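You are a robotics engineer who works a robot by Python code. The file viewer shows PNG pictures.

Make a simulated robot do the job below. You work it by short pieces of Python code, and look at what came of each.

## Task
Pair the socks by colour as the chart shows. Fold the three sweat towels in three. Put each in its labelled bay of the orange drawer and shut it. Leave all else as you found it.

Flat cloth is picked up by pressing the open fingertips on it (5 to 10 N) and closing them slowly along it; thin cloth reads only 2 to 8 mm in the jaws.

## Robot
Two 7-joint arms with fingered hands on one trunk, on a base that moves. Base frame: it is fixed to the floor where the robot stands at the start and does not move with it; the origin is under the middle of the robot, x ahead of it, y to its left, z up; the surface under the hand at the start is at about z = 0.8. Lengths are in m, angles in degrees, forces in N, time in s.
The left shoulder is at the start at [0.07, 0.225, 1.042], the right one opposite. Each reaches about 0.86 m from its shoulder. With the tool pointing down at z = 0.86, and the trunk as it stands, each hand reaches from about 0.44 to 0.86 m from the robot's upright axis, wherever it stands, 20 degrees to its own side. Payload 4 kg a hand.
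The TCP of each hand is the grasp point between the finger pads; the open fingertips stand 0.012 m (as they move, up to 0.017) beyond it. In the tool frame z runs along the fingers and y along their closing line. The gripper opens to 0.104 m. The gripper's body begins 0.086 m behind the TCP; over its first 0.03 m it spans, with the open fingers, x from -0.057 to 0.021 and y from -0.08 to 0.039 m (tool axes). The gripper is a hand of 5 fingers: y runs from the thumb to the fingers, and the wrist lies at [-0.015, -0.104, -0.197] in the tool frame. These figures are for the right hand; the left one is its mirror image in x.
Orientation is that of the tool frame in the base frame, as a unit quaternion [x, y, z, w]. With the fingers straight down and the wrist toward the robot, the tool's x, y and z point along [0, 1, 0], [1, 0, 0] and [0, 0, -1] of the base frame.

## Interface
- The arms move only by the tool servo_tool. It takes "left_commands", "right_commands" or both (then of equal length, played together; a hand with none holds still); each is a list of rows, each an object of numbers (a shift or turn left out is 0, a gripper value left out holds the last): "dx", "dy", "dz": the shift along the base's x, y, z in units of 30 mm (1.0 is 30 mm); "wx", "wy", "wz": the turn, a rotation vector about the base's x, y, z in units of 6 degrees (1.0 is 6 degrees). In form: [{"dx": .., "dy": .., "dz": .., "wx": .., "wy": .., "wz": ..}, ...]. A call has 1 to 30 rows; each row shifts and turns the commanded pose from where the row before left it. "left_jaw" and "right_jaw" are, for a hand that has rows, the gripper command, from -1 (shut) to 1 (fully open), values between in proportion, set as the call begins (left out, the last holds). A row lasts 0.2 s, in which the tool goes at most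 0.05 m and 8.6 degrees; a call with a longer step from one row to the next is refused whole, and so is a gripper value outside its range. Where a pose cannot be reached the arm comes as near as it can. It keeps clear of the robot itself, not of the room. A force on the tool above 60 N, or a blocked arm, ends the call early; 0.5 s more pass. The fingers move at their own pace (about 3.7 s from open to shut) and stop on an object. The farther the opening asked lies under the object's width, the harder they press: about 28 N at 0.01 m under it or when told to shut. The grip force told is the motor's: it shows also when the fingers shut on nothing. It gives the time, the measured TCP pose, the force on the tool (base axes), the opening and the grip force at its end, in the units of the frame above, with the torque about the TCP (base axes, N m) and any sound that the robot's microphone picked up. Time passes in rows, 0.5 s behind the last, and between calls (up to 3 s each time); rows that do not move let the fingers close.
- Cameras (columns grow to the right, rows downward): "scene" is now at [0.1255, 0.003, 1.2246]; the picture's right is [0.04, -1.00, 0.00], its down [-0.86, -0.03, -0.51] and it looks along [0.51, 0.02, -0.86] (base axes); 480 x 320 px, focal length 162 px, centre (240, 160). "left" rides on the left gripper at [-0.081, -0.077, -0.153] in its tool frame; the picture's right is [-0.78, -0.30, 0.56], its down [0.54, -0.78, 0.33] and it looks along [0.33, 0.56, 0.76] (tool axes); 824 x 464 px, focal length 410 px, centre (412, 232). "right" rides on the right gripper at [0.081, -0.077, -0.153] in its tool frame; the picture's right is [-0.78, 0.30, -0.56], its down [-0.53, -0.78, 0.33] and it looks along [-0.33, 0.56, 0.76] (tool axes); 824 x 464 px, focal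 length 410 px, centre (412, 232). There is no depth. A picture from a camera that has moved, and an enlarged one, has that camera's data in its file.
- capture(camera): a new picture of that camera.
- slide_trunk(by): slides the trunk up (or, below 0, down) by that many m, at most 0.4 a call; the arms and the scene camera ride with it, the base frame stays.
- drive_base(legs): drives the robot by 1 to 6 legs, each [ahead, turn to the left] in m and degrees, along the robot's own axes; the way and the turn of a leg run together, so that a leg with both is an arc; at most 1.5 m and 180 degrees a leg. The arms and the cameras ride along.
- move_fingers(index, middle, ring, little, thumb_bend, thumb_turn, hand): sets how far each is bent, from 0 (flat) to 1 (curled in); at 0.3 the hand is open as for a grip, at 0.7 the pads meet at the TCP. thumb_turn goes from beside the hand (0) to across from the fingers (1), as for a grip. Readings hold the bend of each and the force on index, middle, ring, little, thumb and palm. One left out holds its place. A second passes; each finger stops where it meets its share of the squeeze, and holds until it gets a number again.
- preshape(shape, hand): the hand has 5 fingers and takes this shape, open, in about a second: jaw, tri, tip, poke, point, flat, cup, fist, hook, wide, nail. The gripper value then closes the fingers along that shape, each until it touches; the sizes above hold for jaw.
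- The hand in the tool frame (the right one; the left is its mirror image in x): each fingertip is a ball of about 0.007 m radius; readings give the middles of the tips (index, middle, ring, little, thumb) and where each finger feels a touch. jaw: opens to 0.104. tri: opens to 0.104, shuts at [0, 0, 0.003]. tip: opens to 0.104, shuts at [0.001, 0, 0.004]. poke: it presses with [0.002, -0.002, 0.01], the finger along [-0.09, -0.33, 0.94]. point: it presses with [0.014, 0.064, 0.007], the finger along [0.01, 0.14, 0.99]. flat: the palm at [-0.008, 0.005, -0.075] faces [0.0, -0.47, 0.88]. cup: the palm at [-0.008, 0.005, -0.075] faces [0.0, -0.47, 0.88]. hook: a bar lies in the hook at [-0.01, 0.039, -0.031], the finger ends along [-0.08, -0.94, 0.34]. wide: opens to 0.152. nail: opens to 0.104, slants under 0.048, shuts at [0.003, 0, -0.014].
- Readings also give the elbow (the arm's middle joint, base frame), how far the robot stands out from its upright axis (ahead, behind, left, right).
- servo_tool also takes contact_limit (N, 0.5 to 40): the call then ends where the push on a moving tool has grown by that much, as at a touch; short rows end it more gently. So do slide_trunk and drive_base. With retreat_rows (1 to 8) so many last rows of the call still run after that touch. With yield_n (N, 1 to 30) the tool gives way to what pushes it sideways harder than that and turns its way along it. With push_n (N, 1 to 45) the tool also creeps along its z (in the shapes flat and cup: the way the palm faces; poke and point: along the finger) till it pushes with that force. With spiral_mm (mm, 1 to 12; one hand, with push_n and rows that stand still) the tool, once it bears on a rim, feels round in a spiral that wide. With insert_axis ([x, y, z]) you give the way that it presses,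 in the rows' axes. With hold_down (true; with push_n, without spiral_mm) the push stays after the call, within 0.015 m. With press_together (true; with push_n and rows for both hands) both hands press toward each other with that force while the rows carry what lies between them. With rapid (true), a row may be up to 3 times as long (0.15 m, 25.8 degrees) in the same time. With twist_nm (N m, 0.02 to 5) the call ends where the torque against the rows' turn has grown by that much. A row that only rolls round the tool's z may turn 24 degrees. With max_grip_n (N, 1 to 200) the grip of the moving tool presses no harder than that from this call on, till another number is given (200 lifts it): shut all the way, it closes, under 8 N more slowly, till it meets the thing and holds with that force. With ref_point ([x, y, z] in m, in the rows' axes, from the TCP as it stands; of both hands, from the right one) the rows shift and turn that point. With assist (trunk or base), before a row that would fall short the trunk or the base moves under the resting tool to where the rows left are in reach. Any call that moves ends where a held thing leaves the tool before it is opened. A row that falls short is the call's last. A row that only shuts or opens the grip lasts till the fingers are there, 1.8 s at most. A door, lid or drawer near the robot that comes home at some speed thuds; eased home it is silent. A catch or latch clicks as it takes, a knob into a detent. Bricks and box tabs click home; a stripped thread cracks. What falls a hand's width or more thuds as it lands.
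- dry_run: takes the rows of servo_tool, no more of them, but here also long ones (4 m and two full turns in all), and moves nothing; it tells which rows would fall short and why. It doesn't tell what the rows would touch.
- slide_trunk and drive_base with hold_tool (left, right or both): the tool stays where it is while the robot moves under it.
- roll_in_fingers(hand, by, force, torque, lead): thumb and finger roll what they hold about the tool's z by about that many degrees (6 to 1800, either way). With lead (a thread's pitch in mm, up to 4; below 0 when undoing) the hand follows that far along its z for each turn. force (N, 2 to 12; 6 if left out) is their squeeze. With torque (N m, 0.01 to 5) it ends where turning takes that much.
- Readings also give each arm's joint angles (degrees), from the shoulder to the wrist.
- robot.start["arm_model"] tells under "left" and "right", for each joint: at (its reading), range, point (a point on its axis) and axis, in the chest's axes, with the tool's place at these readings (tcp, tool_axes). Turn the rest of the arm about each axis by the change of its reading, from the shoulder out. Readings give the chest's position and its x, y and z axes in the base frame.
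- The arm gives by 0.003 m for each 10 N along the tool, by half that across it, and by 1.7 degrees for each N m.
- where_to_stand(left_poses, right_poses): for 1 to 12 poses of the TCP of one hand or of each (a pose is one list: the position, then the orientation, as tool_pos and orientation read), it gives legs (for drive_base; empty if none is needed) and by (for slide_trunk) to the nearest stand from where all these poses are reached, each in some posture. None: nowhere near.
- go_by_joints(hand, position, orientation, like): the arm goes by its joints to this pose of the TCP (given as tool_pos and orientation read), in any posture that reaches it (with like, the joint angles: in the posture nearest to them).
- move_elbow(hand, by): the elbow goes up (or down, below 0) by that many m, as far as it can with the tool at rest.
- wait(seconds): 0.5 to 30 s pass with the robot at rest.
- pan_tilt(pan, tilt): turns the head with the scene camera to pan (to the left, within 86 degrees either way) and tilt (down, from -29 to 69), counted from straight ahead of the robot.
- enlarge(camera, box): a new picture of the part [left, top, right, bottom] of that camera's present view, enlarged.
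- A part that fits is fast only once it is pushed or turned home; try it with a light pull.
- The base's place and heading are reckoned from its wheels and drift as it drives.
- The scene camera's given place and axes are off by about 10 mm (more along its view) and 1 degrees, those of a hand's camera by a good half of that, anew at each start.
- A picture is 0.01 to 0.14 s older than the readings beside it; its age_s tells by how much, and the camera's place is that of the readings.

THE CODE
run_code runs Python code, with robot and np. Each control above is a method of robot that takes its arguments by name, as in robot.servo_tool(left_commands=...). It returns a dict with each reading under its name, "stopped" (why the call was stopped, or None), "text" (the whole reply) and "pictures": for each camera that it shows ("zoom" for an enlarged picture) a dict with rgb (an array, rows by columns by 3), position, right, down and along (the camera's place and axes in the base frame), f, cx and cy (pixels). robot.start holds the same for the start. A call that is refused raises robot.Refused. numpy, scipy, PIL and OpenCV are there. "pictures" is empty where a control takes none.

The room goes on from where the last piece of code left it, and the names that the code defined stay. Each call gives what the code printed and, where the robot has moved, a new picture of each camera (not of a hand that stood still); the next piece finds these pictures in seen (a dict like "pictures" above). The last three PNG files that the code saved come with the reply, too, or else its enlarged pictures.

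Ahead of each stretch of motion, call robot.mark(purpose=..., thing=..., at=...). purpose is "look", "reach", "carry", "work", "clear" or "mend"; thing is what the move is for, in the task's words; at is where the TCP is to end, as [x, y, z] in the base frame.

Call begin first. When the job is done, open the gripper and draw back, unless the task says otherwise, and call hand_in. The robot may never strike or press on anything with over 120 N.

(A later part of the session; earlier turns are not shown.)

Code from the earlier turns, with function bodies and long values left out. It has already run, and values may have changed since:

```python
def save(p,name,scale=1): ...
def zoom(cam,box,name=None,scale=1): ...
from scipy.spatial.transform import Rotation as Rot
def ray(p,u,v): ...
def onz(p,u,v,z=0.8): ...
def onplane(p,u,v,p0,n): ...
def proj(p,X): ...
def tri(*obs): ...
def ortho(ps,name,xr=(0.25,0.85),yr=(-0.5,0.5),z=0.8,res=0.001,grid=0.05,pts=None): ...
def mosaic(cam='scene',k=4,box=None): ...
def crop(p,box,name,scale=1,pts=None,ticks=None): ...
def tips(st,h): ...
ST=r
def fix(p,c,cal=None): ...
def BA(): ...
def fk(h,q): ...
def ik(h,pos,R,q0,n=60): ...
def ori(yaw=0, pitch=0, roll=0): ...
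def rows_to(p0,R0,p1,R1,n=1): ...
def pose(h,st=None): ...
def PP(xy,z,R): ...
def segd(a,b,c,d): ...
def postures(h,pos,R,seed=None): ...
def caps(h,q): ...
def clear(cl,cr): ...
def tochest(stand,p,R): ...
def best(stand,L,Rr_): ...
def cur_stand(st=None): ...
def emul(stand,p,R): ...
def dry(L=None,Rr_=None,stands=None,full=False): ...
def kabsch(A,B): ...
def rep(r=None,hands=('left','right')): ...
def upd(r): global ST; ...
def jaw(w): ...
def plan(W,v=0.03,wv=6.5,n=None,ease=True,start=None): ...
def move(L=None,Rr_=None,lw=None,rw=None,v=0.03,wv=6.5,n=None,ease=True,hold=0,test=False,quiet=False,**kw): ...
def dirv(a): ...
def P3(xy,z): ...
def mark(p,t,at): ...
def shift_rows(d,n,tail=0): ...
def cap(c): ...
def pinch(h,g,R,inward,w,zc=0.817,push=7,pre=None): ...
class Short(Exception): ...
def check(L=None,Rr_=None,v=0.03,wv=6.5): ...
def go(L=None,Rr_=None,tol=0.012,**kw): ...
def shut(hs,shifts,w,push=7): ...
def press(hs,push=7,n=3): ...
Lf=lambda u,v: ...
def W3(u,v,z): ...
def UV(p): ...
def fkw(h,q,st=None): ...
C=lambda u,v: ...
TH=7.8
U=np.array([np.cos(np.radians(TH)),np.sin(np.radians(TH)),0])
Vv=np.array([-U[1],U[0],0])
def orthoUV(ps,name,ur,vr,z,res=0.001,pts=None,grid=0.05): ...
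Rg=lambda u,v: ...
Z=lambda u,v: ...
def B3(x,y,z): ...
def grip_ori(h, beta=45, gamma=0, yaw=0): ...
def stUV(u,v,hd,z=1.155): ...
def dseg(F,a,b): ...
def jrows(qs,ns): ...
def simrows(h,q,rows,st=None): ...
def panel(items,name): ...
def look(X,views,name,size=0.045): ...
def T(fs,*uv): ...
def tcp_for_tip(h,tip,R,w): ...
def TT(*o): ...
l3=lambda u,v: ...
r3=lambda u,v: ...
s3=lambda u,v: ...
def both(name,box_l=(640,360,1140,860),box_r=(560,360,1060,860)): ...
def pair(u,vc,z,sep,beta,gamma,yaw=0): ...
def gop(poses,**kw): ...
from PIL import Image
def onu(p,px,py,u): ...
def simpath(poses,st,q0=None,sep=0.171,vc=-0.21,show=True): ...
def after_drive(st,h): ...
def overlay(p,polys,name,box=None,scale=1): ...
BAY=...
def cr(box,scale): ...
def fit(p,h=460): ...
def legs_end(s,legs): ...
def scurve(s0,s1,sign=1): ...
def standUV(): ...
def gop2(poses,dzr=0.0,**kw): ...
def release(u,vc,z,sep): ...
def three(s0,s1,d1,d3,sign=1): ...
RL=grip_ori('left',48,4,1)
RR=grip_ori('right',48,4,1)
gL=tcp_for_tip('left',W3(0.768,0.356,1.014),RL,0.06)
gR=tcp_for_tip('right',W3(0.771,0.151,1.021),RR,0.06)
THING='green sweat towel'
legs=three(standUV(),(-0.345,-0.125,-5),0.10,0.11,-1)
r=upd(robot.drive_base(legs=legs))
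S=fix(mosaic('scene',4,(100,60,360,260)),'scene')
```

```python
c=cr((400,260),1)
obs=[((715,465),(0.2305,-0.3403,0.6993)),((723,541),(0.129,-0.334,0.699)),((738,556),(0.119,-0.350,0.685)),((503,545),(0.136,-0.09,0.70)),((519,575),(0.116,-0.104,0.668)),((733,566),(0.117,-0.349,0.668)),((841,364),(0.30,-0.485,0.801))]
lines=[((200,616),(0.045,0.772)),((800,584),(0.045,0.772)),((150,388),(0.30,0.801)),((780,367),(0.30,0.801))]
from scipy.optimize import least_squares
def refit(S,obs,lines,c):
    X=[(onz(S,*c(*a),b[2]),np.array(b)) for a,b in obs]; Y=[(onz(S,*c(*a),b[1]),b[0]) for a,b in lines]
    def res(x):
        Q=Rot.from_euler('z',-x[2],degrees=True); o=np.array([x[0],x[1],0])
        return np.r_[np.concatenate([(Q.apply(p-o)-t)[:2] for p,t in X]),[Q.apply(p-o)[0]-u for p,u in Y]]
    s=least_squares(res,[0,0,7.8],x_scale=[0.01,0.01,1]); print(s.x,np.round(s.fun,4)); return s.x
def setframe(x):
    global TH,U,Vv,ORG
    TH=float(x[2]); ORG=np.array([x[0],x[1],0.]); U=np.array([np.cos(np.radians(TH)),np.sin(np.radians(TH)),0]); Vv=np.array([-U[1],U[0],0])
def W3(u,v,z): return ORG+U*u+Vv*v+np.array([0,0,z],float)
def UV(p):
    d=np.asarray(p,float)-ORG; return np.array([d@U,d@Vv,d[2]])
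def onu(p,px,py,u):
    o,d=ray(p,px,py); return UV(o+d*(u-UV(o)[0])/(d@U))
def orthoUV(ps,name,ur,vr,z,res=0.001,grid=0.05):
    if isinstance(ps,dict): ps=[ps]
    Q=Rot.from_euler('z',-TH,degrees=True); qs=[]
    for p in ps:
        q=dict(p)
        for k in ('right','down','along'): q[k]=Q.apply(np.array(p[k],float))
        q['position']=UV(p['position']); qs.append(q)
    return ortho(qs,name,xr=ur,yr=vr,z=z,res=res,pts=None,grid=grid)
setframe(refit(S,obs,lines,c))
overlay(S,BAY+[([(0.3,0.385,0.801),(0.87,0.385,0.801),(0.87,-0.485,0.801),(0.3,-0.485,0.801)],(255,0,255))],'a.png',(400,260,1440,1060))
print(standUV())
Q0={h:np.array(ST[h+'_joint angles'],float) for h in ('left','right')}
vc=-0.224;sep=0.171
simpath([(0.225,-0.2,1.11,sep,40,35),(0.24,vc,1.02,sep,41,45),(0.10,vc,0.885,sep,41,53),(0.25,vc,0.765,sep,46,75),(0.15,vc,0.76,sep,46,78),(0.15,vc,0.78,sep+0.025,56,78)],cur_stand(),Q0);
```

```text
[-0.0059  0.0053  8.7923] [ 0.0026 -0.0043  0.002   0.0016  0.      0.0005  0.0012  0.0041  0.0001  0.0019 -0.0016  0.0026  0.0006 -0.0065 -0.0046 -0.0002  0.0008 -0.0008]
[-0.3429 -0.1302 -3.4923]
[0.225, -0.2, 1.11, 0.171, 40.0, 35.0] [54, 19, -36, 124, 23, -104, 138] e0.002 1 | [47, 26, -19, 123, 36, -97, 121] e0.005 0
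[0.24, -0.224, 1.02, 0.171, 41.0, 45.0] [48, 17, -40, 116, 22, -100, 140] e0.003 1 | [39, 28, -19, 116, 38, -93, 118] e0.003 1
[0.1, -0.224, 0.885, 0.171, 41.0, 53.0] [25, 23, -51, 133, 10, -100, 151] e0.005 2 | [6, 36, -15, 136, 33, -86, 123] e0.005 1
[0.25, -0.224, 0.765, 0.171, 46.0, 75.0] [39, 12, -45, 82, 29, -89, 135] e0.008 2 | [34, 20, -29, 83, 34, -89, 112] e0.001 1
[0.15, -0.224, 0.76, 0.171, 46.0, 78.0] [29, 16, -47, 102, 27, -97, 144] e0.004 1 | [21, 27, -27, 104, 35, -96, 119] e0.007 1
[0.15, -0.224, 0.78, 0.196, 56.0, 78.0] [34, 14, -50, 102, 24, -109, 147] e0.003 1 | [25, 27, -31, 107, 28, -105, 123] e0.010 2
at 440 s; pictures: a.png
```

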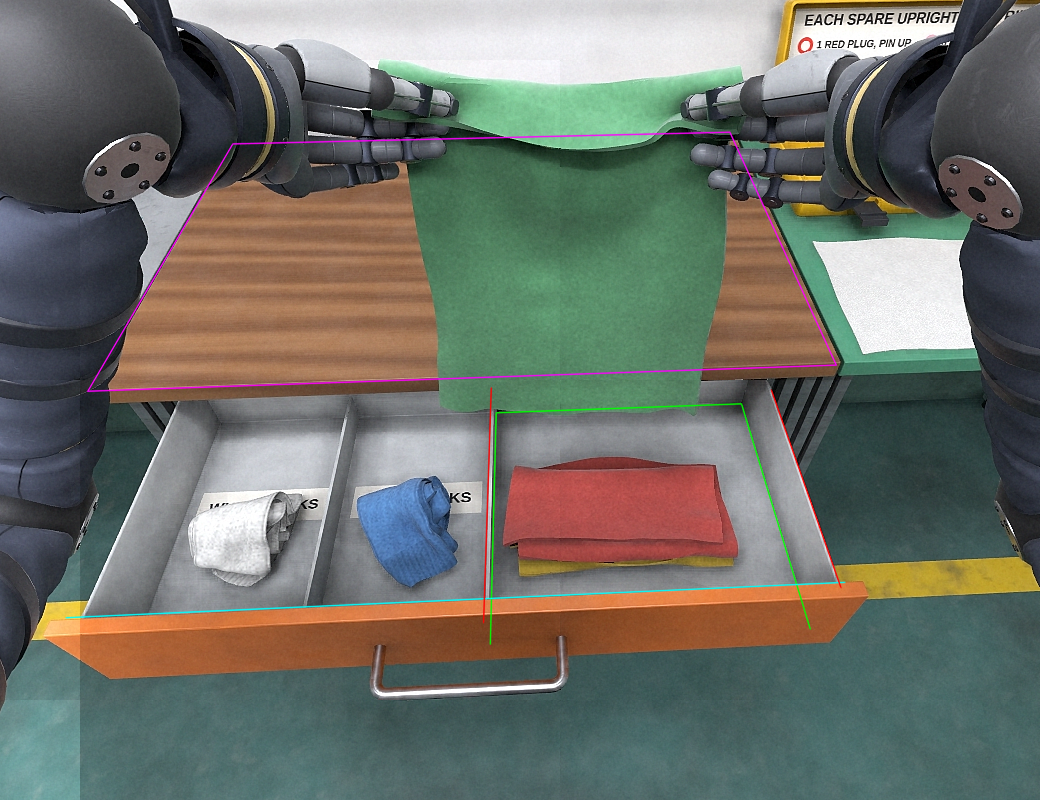

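```python
mark('carry',THING,W3(0.245,-0.224,1.022))
r=gop([(0.228,-0.205,1.105,0.171,41,36),(0.245,-0.224,1.022,0.171,42,46)],v=0.022)
S=fix(mosaic('scene',4,(190,90,330,240)),'scene')
overlay(S,[],'a.png',(860,460,1220,880),2.2)
```

```text
t 443.5 stopped: None | base [-0.3249, -0.1758, 5.3] chest z 1.1555
  left [0.2574, -0.0944, 1.0218] ypr [ 60.8 -32.3 -55.7] F [1.1, -2.5, 2.7] w 0.0 gf 28.4 ff [0.0, 0.0, 0.0, 0.0, 0.1, 0.0] q [49, 16, -39, 115, 22, -101, 139]
  right [0.2831, -0.2625, 1.0228] ypr [-43.6 -32.   55.3] F [-1.0, -1.6, -1.7] w 0.0 gf 28.0 ff [0.0, 0.1, 0.0, 0.1, 0.0, 0.1] q [42, 30, -24, 116, 38, -93, 121]
  > left joints allow a turn about the tool's z of: [360.0, -50.0]
  > right joints allow a turn about the tool's z of: [70.0, -360.0]
at 444 s; pictures: scene, right, left, a.png
```

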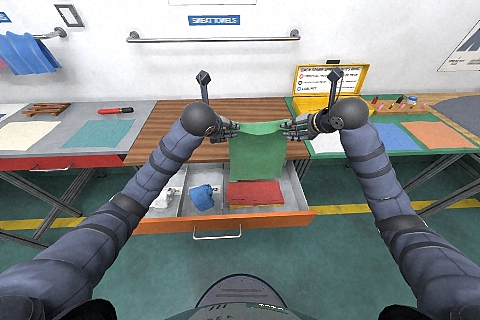

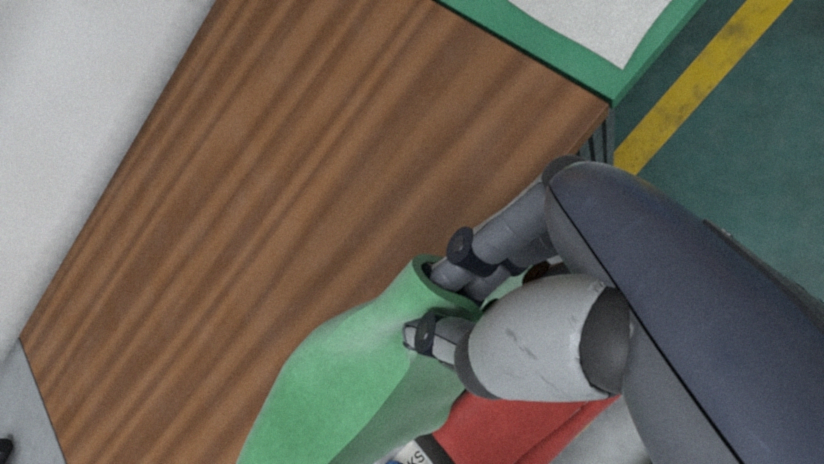

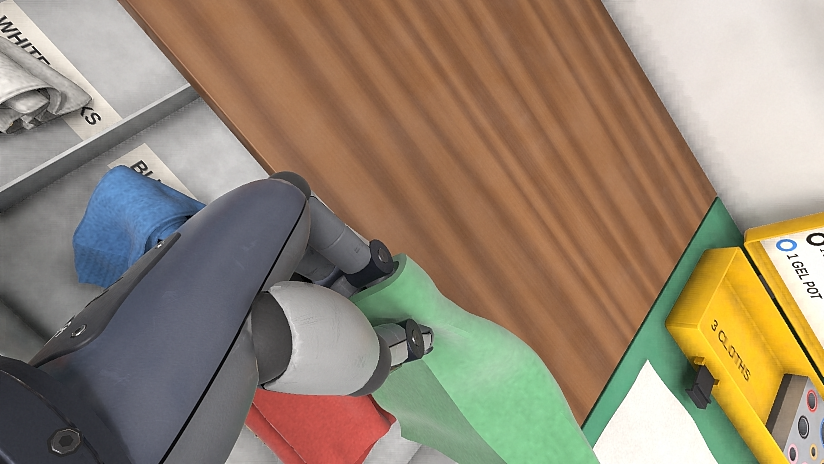

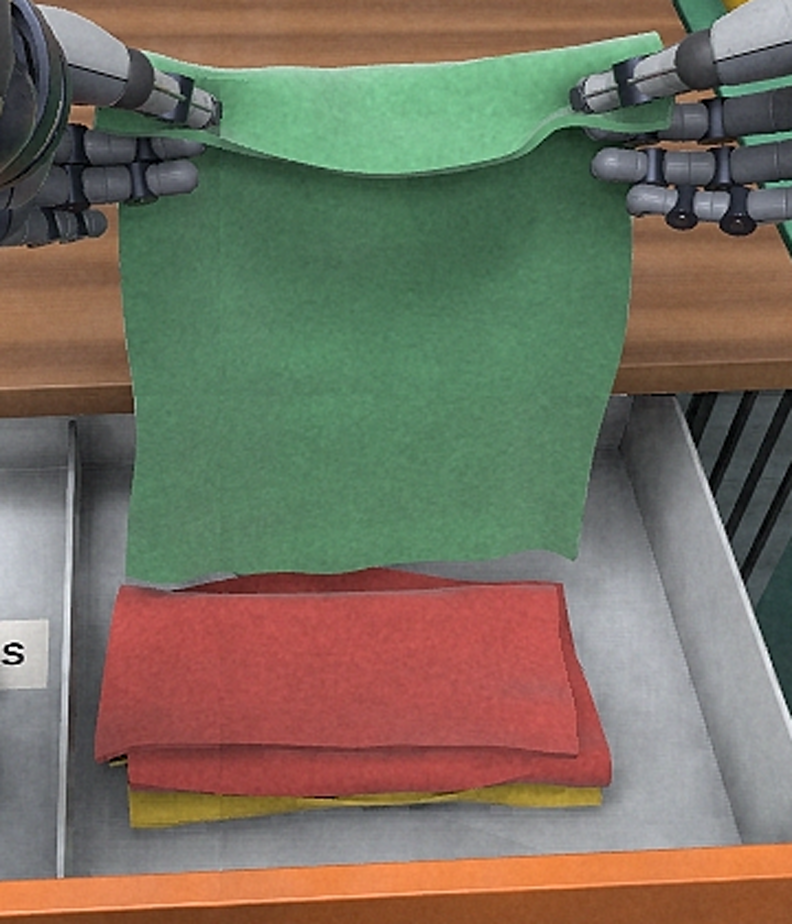

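```python
c=cr((860,460),2.2)
for u in (0.23,0.245,0.26,0.275):
    a=onu(S,*c(127,578),u); b=onu(S,*c(578,560),u); m=onu(S,*c(370,567),u)
    print(u,a.round(3),b.round(3),m.round(3),np.linalg.norm(a-b).round(3))
a=fix(zoom('left',(340,360,460,464)),'left'); b=fix(zoom('right',(390,360,510,464)),'right')
Image.fromarray(np.vstack([a['rgb'],b['rgb']])).save('b.png')
print('red',[UV(onz(S,*c(x,y),z)).round(3).tolist() for x,y,z in [(120,586,0.70),(560,584,0.70),(350,593,0.70),(96,757,0.70),(578,754,0.70),(610,785,0.685)]])
```

```text
0.23 [ 0.23  -0.104  0.725] [ 0.23  -0.349  0.725] [ 0.23  -0.235  0.726] 0.245
0.245 [ 0.245 -0.103  0.704] [ 0.245 -0.356  0.704] [ 0.245 -0.239  0.705] 0.253
0.26 [ 0.26  -0.102  0.682] [ 0.26  -0.363  0.682] [ 0.26  -0.242  0.684] 0.261
0.275 [ 0.275 -0.101  0.661] [ 0.275 -0.37   0.661] [ 0.275 -0.245  0.662] 0.27
red [[0.242, -0.099, 0.7], [0.232, -0.344, 0.7], [0.232, -0.226, 0.7], [0.138, -0.087, 0.7], [0.128, -0.331, 0.7], [0.118, -0.348, 0.685]]
at 444 s; pictures: b.png
```

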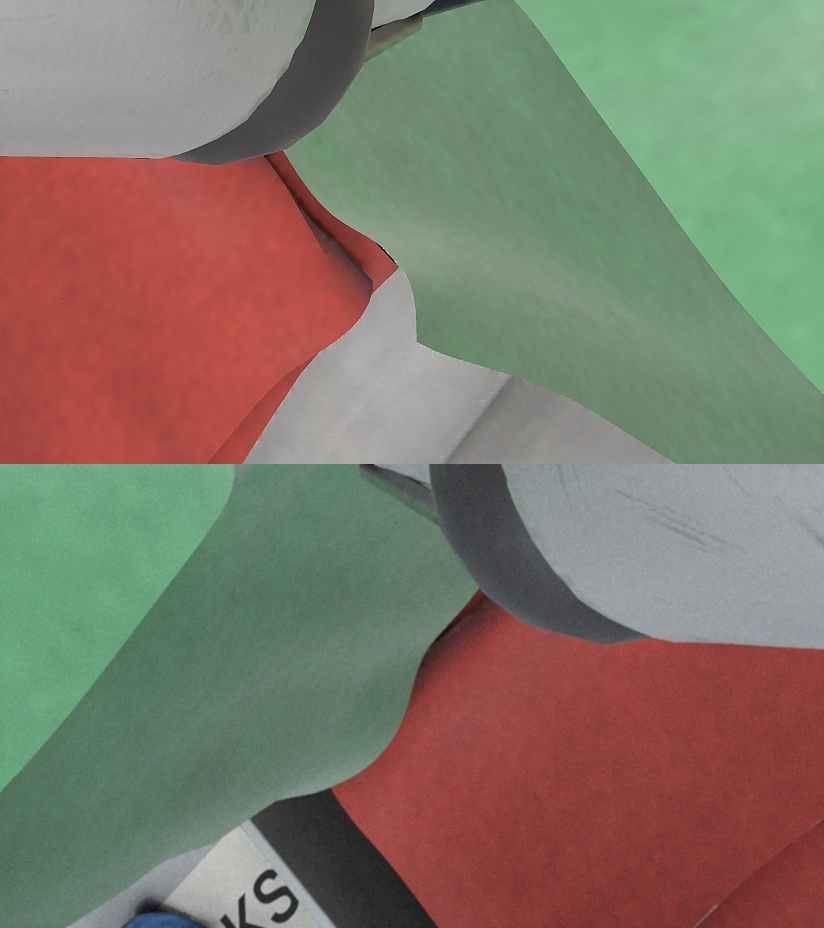

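```python
print('right corner',TT((a,417,342),(S,*c(578,560))))
print('left corner?',TT((b,277,800-464),(S,*c(127,578))))
S=fix(mosaic('scene',4,(190,90,330,240)),'scene')
overlay(S,[],'a.png',(860,460,1220,880),2.2)
```

```text
right corner ([0.2309, -0.3473, 0.7215], [0.0027, 0.0027])
left corner? ([0.236, -0.1, 0.7234], [0.0054, 0.0054])
at 444 s; pictures: a.png
```

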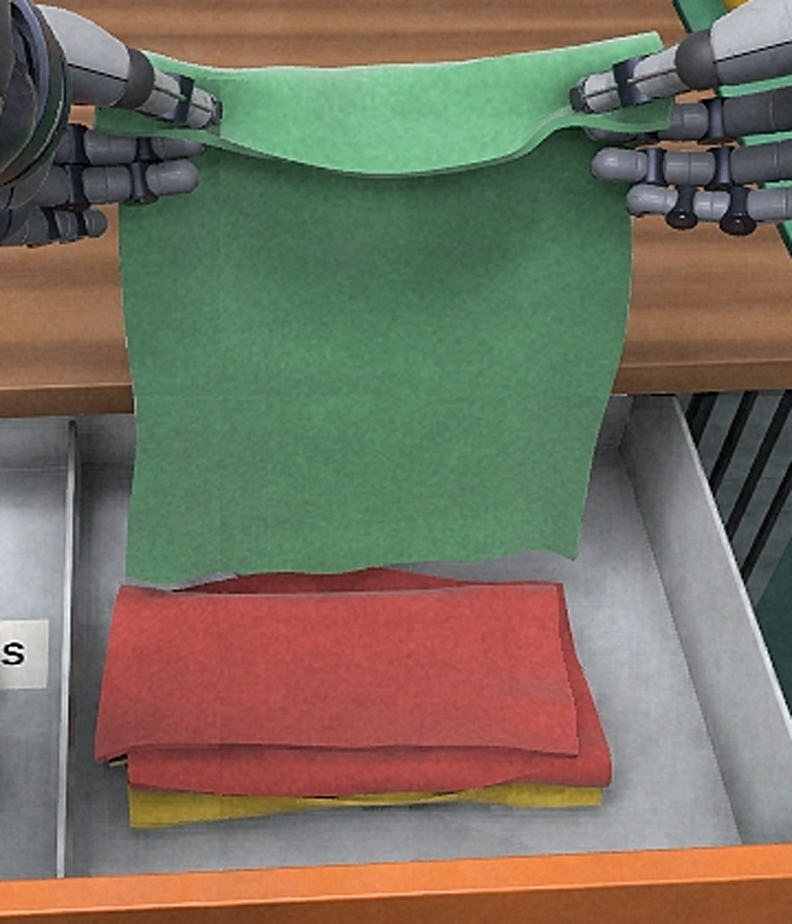

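```python
def match(S,pts,p,poly):
    poly=np.array(poly,float); dense=np.vstack([np.linspace(poly[i],poly[i+1],40) for i in range(len(poly)-1)])
    for q in pts:
        o,d=ray(S,*q); ts=np.arange(0.6,1.0,0.001); X=o+ts[:,None]*d; P=proj(p,X)
        D=np.linalg.norm(P[:,None]-dense[None],axis=2).min(1); i=D.argmin(); print(UV(X[i]).round(3),round(D[i],1))
match(S,[c(*q) for q in [(570,559),(550,553),(535,549),(515,555),(500,560),(470,562),(440,565)]],a,[(417,342),(413,290),(397,262),(365,235),(330,215),(305,185),(285,152)])
print()
match(S,[c(*q) for q in [(130,579),(150,583),(175,584),(200,581),(230,575),(260,573),(290,574)]],b,[(330,325),(360,312),(385,290),(405,250),(420,195),(445,165),(480,127)])
```

```text
[ 0.231 -0.344  0.726] 8.4
[ 0.236 -0.335  0.725] 0.2
[ 0.239 -0.327  0.725] 0.1
[ 0.239 -0.317  0.719] 0.2
[ 0.237 -0.308  0.718] 0.8
[ 0.236 -0.292  0.718] 1.0
[ 0.236 -0.275  0.717] 23.1

[ 0.233 -0.105  0.72 ] 7.2
[ 0.228 -0.116  0.722] 1.0
[ 0.229 -0.129  0.719] 0.5
[ 0.236 -0.143  0.711] 0.4
[ 0.238 -0.16   0.713] 0.6
[ 0.236 -0.176  0.716] 8.7
[ 0.228 -0.192  0.725] 59.8
at 444 s; pictures: none, as the robot has not moved
```

```python
mark('work',THING,W3(0.10,-0.222,0.89))
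r=gop([(0.275,-0.222,1.015,0.171,42,46),(0.274,-0.222,0.996,0.171,42,46),(0.245,-0.222,0.992,0.171,42,47),(0.195,-0.222,0.985,0.171,42,48),(0.163,-0.222,0.967,0.171,42,49),(0.10,-0.222,0.89,0.171,42,53)],v=0.011)
Lp=cap('left');Rp=cap('right')
S=fix(mosaic('scene',4,(190,130,330,260)),'scene')
G=[([(u,-0.08,0.705),(u,-0.37,0.705)],(0,0,255)) for u in (0.11,0.13)]
overlay(S,G,'a.png',(760,560,1320,1000),1.6)
orthoUV([Lp],'b.png',(0.05,0.33),(-0.40,-0.05),0.703,res=0.0006);orthoUV([Rp],'c.png',(0.05,0.33),(-0.40,-0.05),0.703,res=0.0006)
```

```text
t 449.9 stopped: None | base [-0.3249, -0.1758, 5.3] chest z 1.1549
  left [0.1137, -0.1145, 0.8904] ypr [ 65.2 -36.3 -48. ] F [1.6, -0.9, 4.5] w 0.0 gf 27.7 ff [0.0, 0.0, 0.1, 0.0, 0.1, 0.0] q [26, 23, -52, 134, 10, -102, 151]
  right [0.1405, -0.2839, 0.8901] ypr [-47.5 -36.9  48.5] F [-1.4, -1.6, -0.6] w 0.0 gf 27.7 ff [0.1, 0.0, 0.0, 0.0, 0.0, 0.1] q [9, 40, -21, 137, 32, -85, 129]
  > left joints allow a turn about the tool's z of: [240.0, -40.0]
  > right joints allow a turn about the tool's z of: [60.0, -360.0]
at 450 s; pictures: scene, right, left, a.png, b.png, c.png
```

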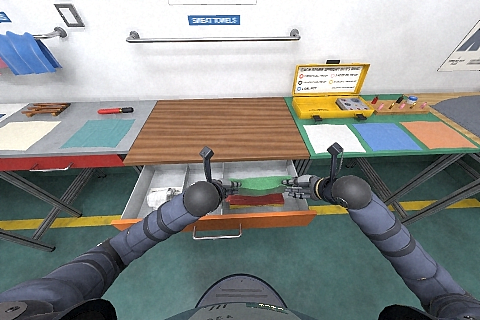

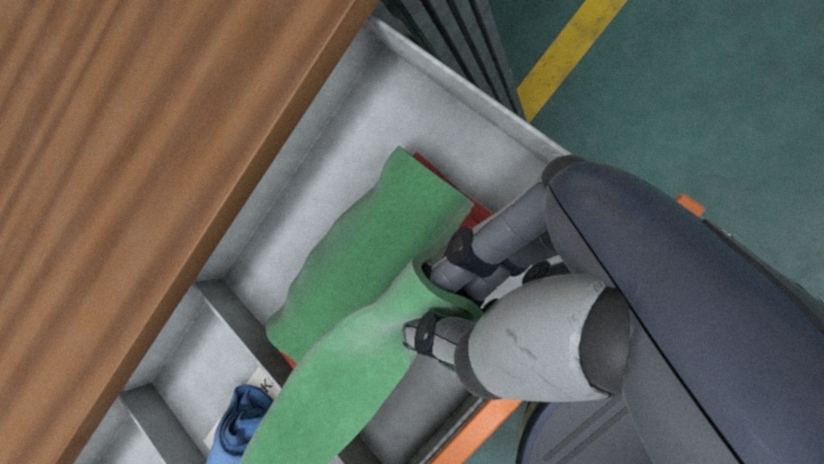

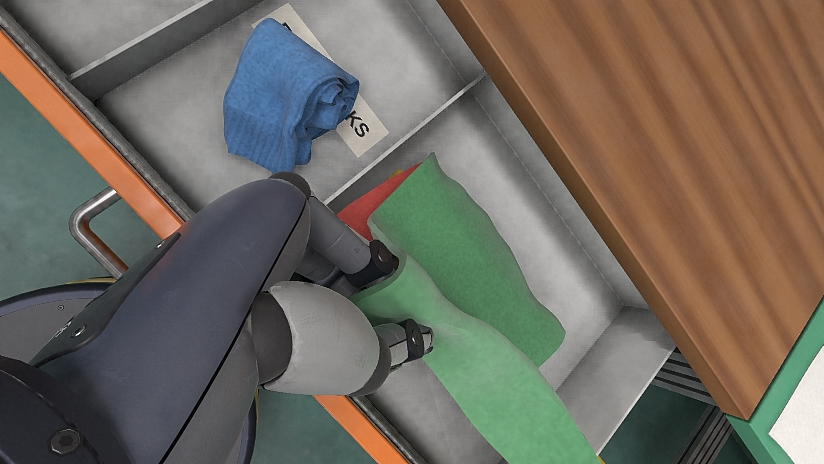

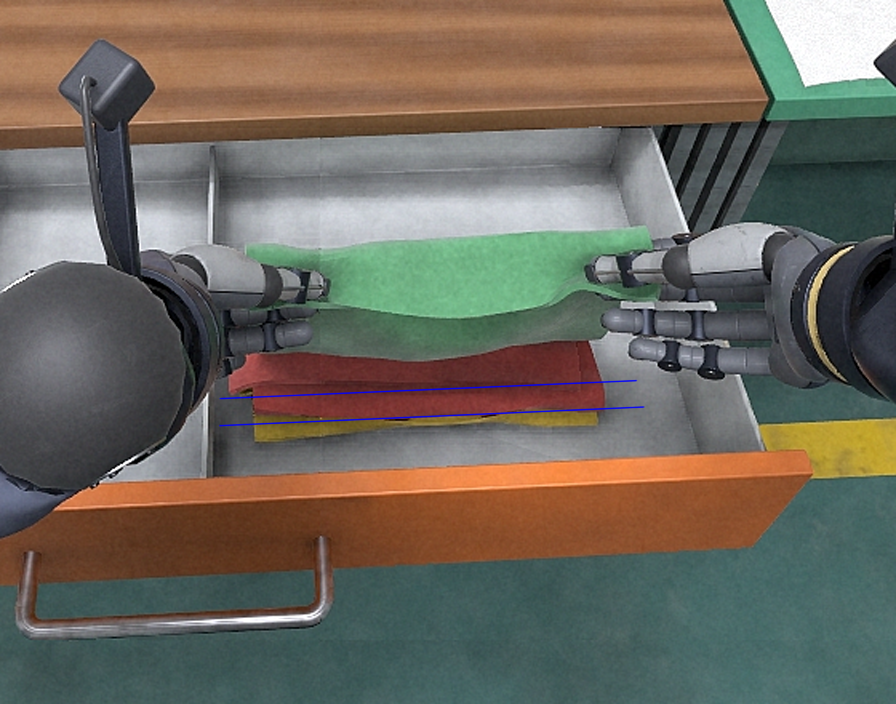

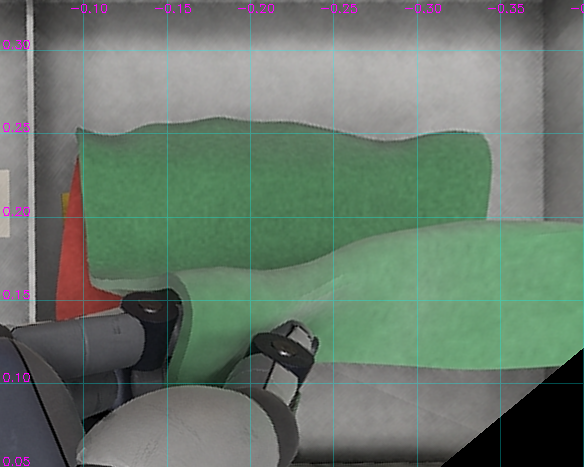

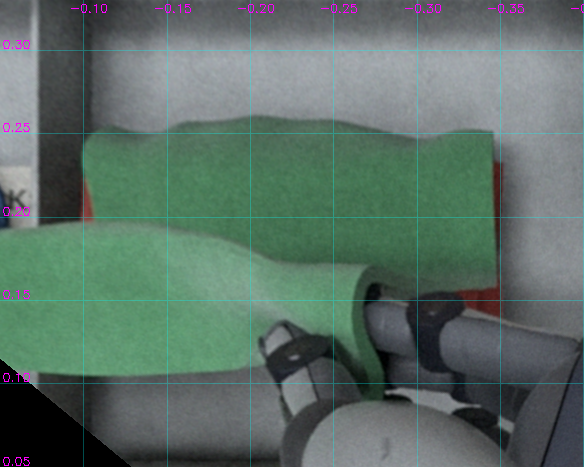

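```python
a1=fix(zoom('left',(380,130,480,230)),'left'); a2=fix(zoom('left',(500,280,600,380)),'left')
b1=fix(zoom('right',(240,280,340,380)),'right'); b2=fix(zoom('right',(350,125,450,225)),'right')
Image.fromarray(np.vstack([np.hstack([a1['rgb'],b1['rgb']]),np.hstack([a2['rgb'],b2['rgb']])])).save('a.png')
```

```text
at 450 s; pictures: a.png
```

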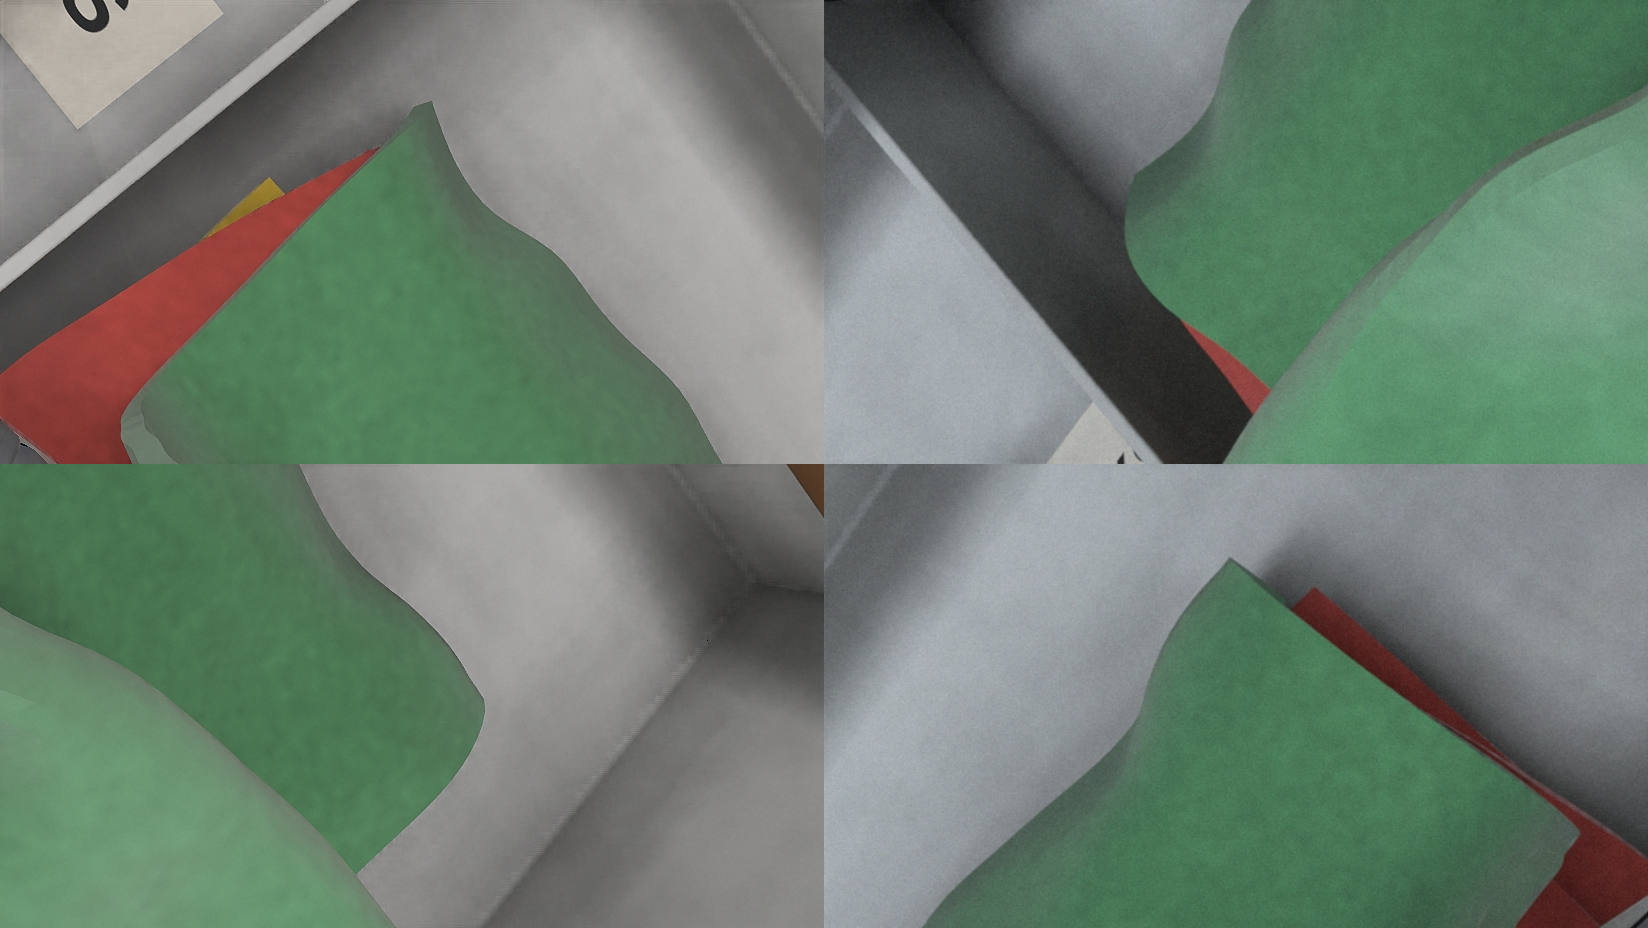

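```python
print('left',TT((a1,432,102),(b1,1136-824,175)),'right',TT((a2,484,698-464),(b2,1231-824,558-464)))
cs=cr((760,560),1.6)
print([UV(onz(S,*cs(x,y),0.712)).round(3) for x,y in [(330,352),(420,360),(520,341),(590,340)]])
print('bend L',UV(onz(a1,122,430,0.72)),'bend R',UV(onz(b2,1580-824,832-464,0.72)))
```

```text
left ([0.2678, -0.0983, 0.6769], [0.0005, 0.0005]) right ([0.2564, -0.3451, 0.6925], [0.0002, 0.0002])
[array([ 0.158, -0.158,  0.712]), array([ 0.149, -0.22 ,  0.712]), array([ 0.161, -0.293,  0.712]), array([ 0.159, -0.343,  0.712])]
bend L [ 0.152  -0.1055  0.72  ] bend R [ 0.1543 -0.3481  0.72  ]
at 450 s; pictures: none, as the robot has not moved
```

```python
mark('mend',THING,W3(0.188,-0.222,1.0))
r=gop([(0.165,-0.222,0.962,0.171,42,49),(0.188,-0.222,1.0,0.171,42,48)],v=0.014)
Lp=cap('left');Rp=cap('right')
S=fix(mosaic('scene',4,(190,90,330,240)),'scene')
overlay(S,[],'a.png',(860,460,1220,880),2.2)
a1=fix(zoom('left',(300,170,520,464)),'left');b1=fix(zoom('right',(310,170,530,464)),'right')
Image.fromarray(np.vstack([a1['rgb'],b1['rgb']])).save('b.png')
```

```text
t 453.5 stopped: None | base [-0.3249, -0.1758, 5.3] chest z 1.1554
  left [0.2009, -0.1013, 1.0001] ypr [ 62.4 -33.7 -53.2] F [0.5, -2.2, 2.6] w 0.0 gf 28.1 ff [0.0, 0.1, 0.0, 0.0, 0.0, 0.1] q [44, 18, -42, 125, 21, -107, 144]
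  right [0.2267, -0.2696, 1.0001] ypr [-44.8 -33.5  52.9] F [-0.8, -2.2, -2.6] w 0.0 gf 27.5 ff [0.1, 0.0, 0.1, 0.0, 0.1, 0.0] q [35, 34, -22, 126, 40, -96, 126]
  > left joints allow a turn about the tool's z of: [360.0, -30.0]
  > right joints allow a turn about the tool's z of: [60.0, -360.0]
at 454 s; pictures: scene, right, left, a.png, b.png
```

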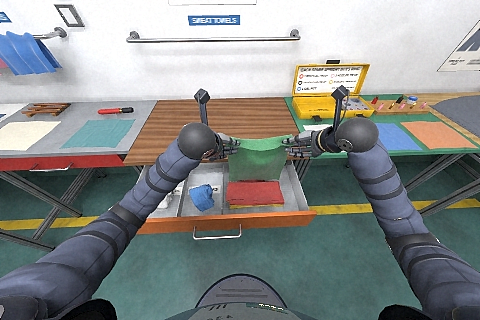

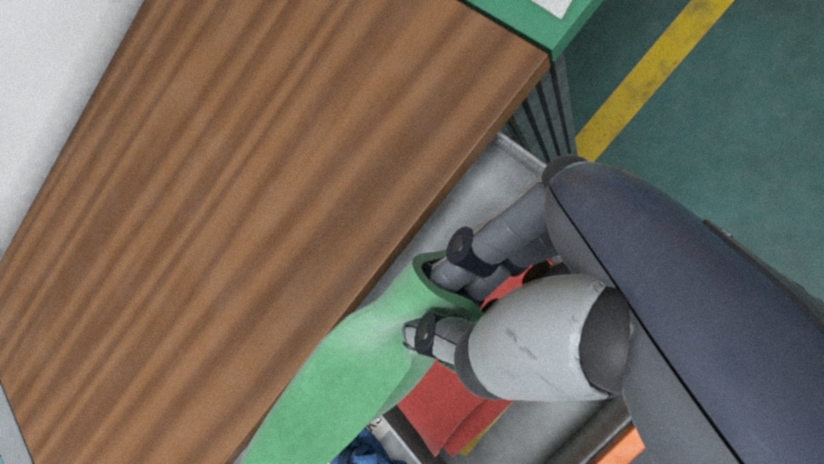

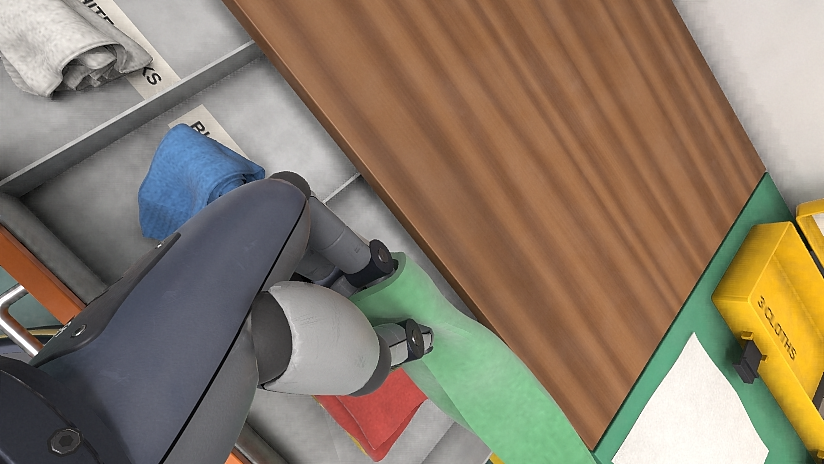

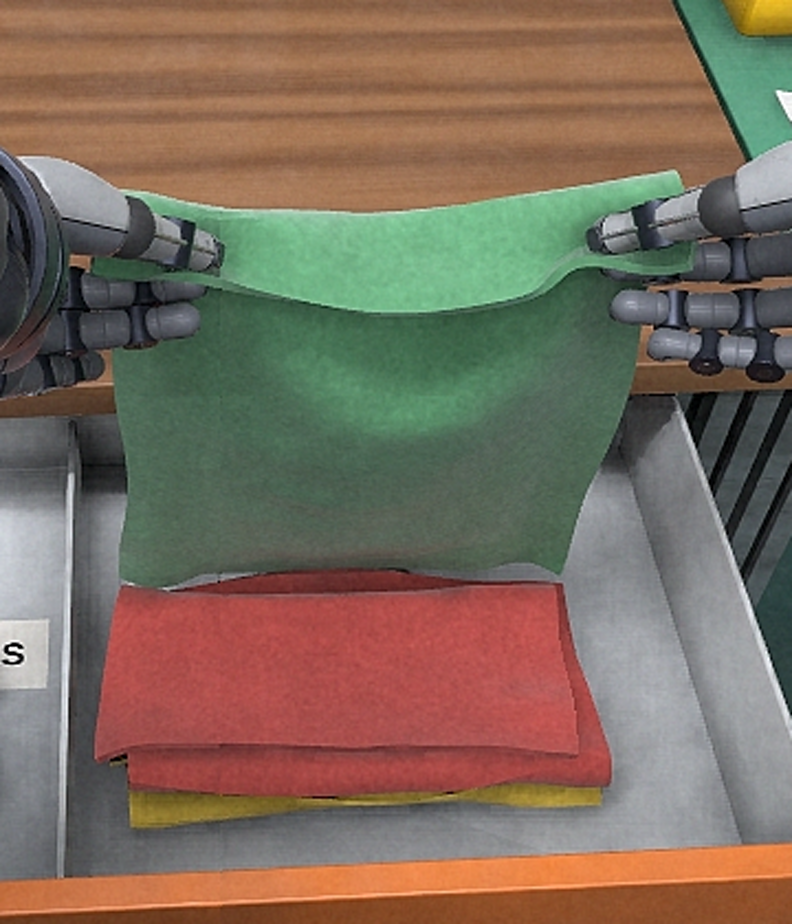

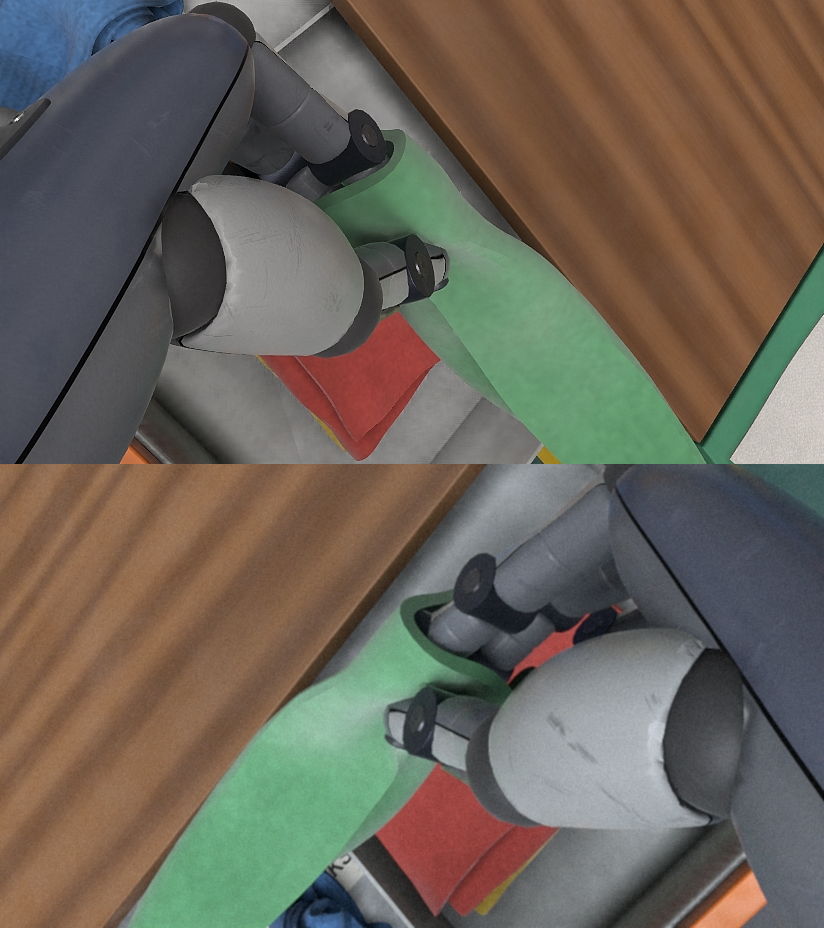

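```python
mark('work',THING,W3(0.097,-0.222,0.885))
r=gop([(0.16,-0.222,0.995,0.171,42,48),(0.125,-0.222,0.96,0.171,41,49),(0.097,-0.222,0.885,0.171,41,53)],v=0.011)
Lp=cap('left');Rp=cap('right')
S=fix(mosaic('scene',4,(190,130,330,260)),'scene')
overlay(S,G,'a.png',(760,560,1320,1000),1.6)
orthoUV([Lp],'b.png',(0.05,0.33),(-0.40,-0.05),0.703,res=0.0006);orthoUV([Rp],'c.png',(0.05,0.33),(-0.40,-0.05),0.703,res=0.0006)
```

```text
t 457.9 stopped: None | base [-0.3249, -0.1758, 5.3] chest z 1.1558
  left [0.1103, -0.1148, 0.8852] ypr [ 64.  -36.9 -49.1] F [1.0, -2.7, 5.1] w 0.0 gf 27.5 ff [0.0, 0.1, 0.0, 0.0, 0.0, 0.1] q [25, 24, -52, 135, 10, -99, 151]
  right [0.1373, -0.2834, 0.885] ypr [-46.  -36.9  49.3] F [-1.4, -1.1, -1.6] w 0.0 gf 28.4 ff [0.0, 0.0, 0.0, 0.0, 0.1, 0.0] q [7, 40, -20, 137, 32, -83, 127]
  > left joints allow a turn about the tool's z of: [240.0, -40.0]
  > right joints allow a turn about the tool's z of: [60.0, -360.0]
at 458 s; pictures: scene, right, left, a.png, b.png, c.png
```

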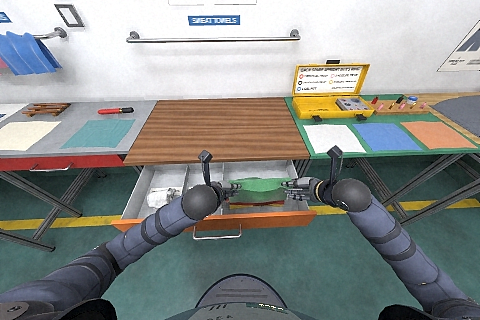

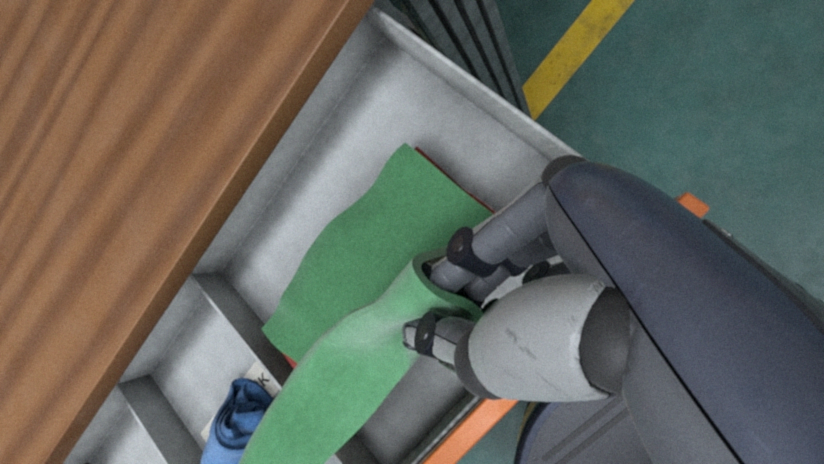

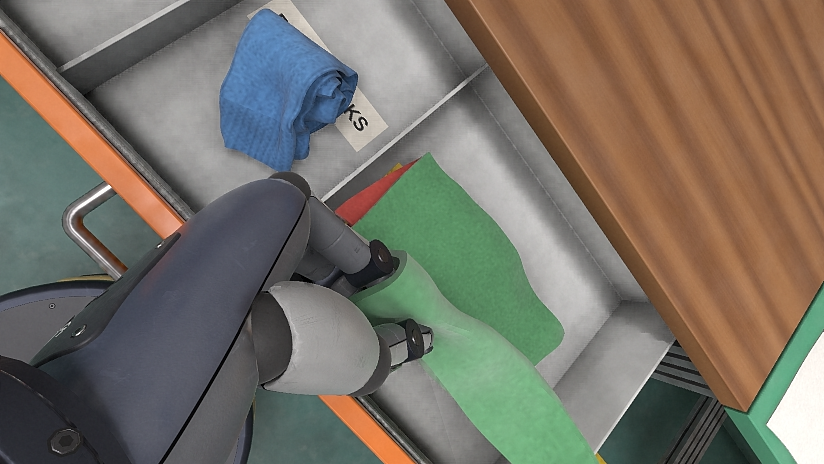

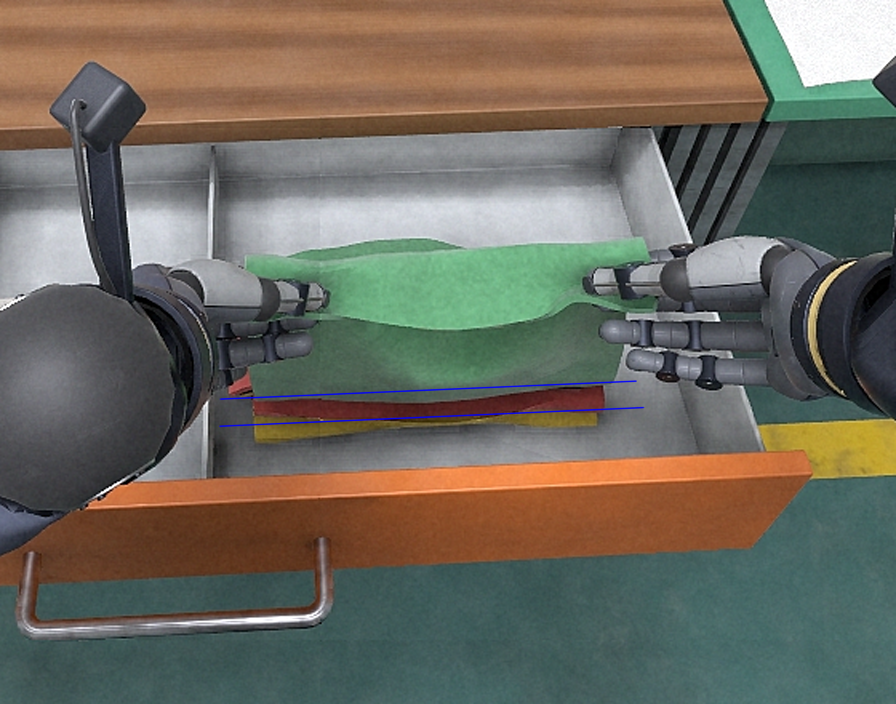

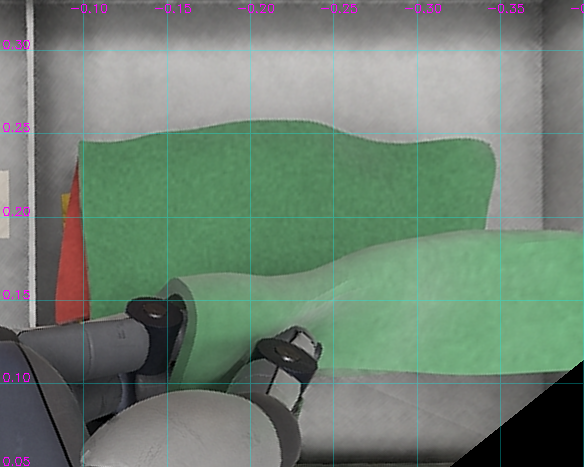

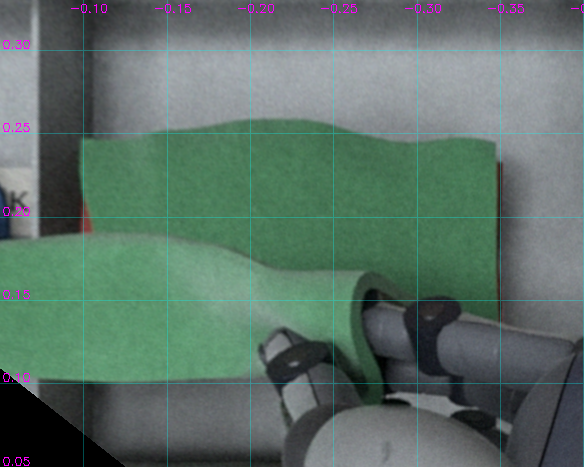

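```python
mark('work',THING,W3(0.252,-0.223,0.764))
r=gop([(0.16,-0.223,0.835,0.171,43,60),(0.217,-0.223,0.785,0.171,44,68),(0.252,-0.223,0.764,0.171,46,75)],v=0.014,wv=4)
S=fix(mosaic('scene',4,(190,130,330,260)),'scene')
overlay(S,G,'a.png',(760,560,1320,1000),1.6)
```

```text
t 461.9 stopped: None | base [-0.3249, -0.1758, 5.3] chest z 1.1552
  left [0.2649, -0.0919, 0.7635] ypr [ 84.7 -41.8 -20.7] F [0.6, -1.6, 1.5] w 0.0 gf 28.3 ff [0.0, 0.0, 0.0, 0.1, 0.0, 0.1] q [40, 14, -46, 83, 31, -87, 135]
  right [0.2897, -0.2615, 0.7633] ypr [-67.7 -42.   20.3] F [-0.8, -0.9, -2.5] w 0.0 gf 27.7 ff [0.0, 0.0, 0.0, 0.0, 0.0, 0.1] q [35, 22, -33, 84, 36, -87, 114]
  > left joints allow a turn about the tool's z of: [360.0, -90.0]
  > right joints allow a turn about the tool's z of: [90.0, -80.0]
at 462 s; pictures: scene, right, left, a.png
```

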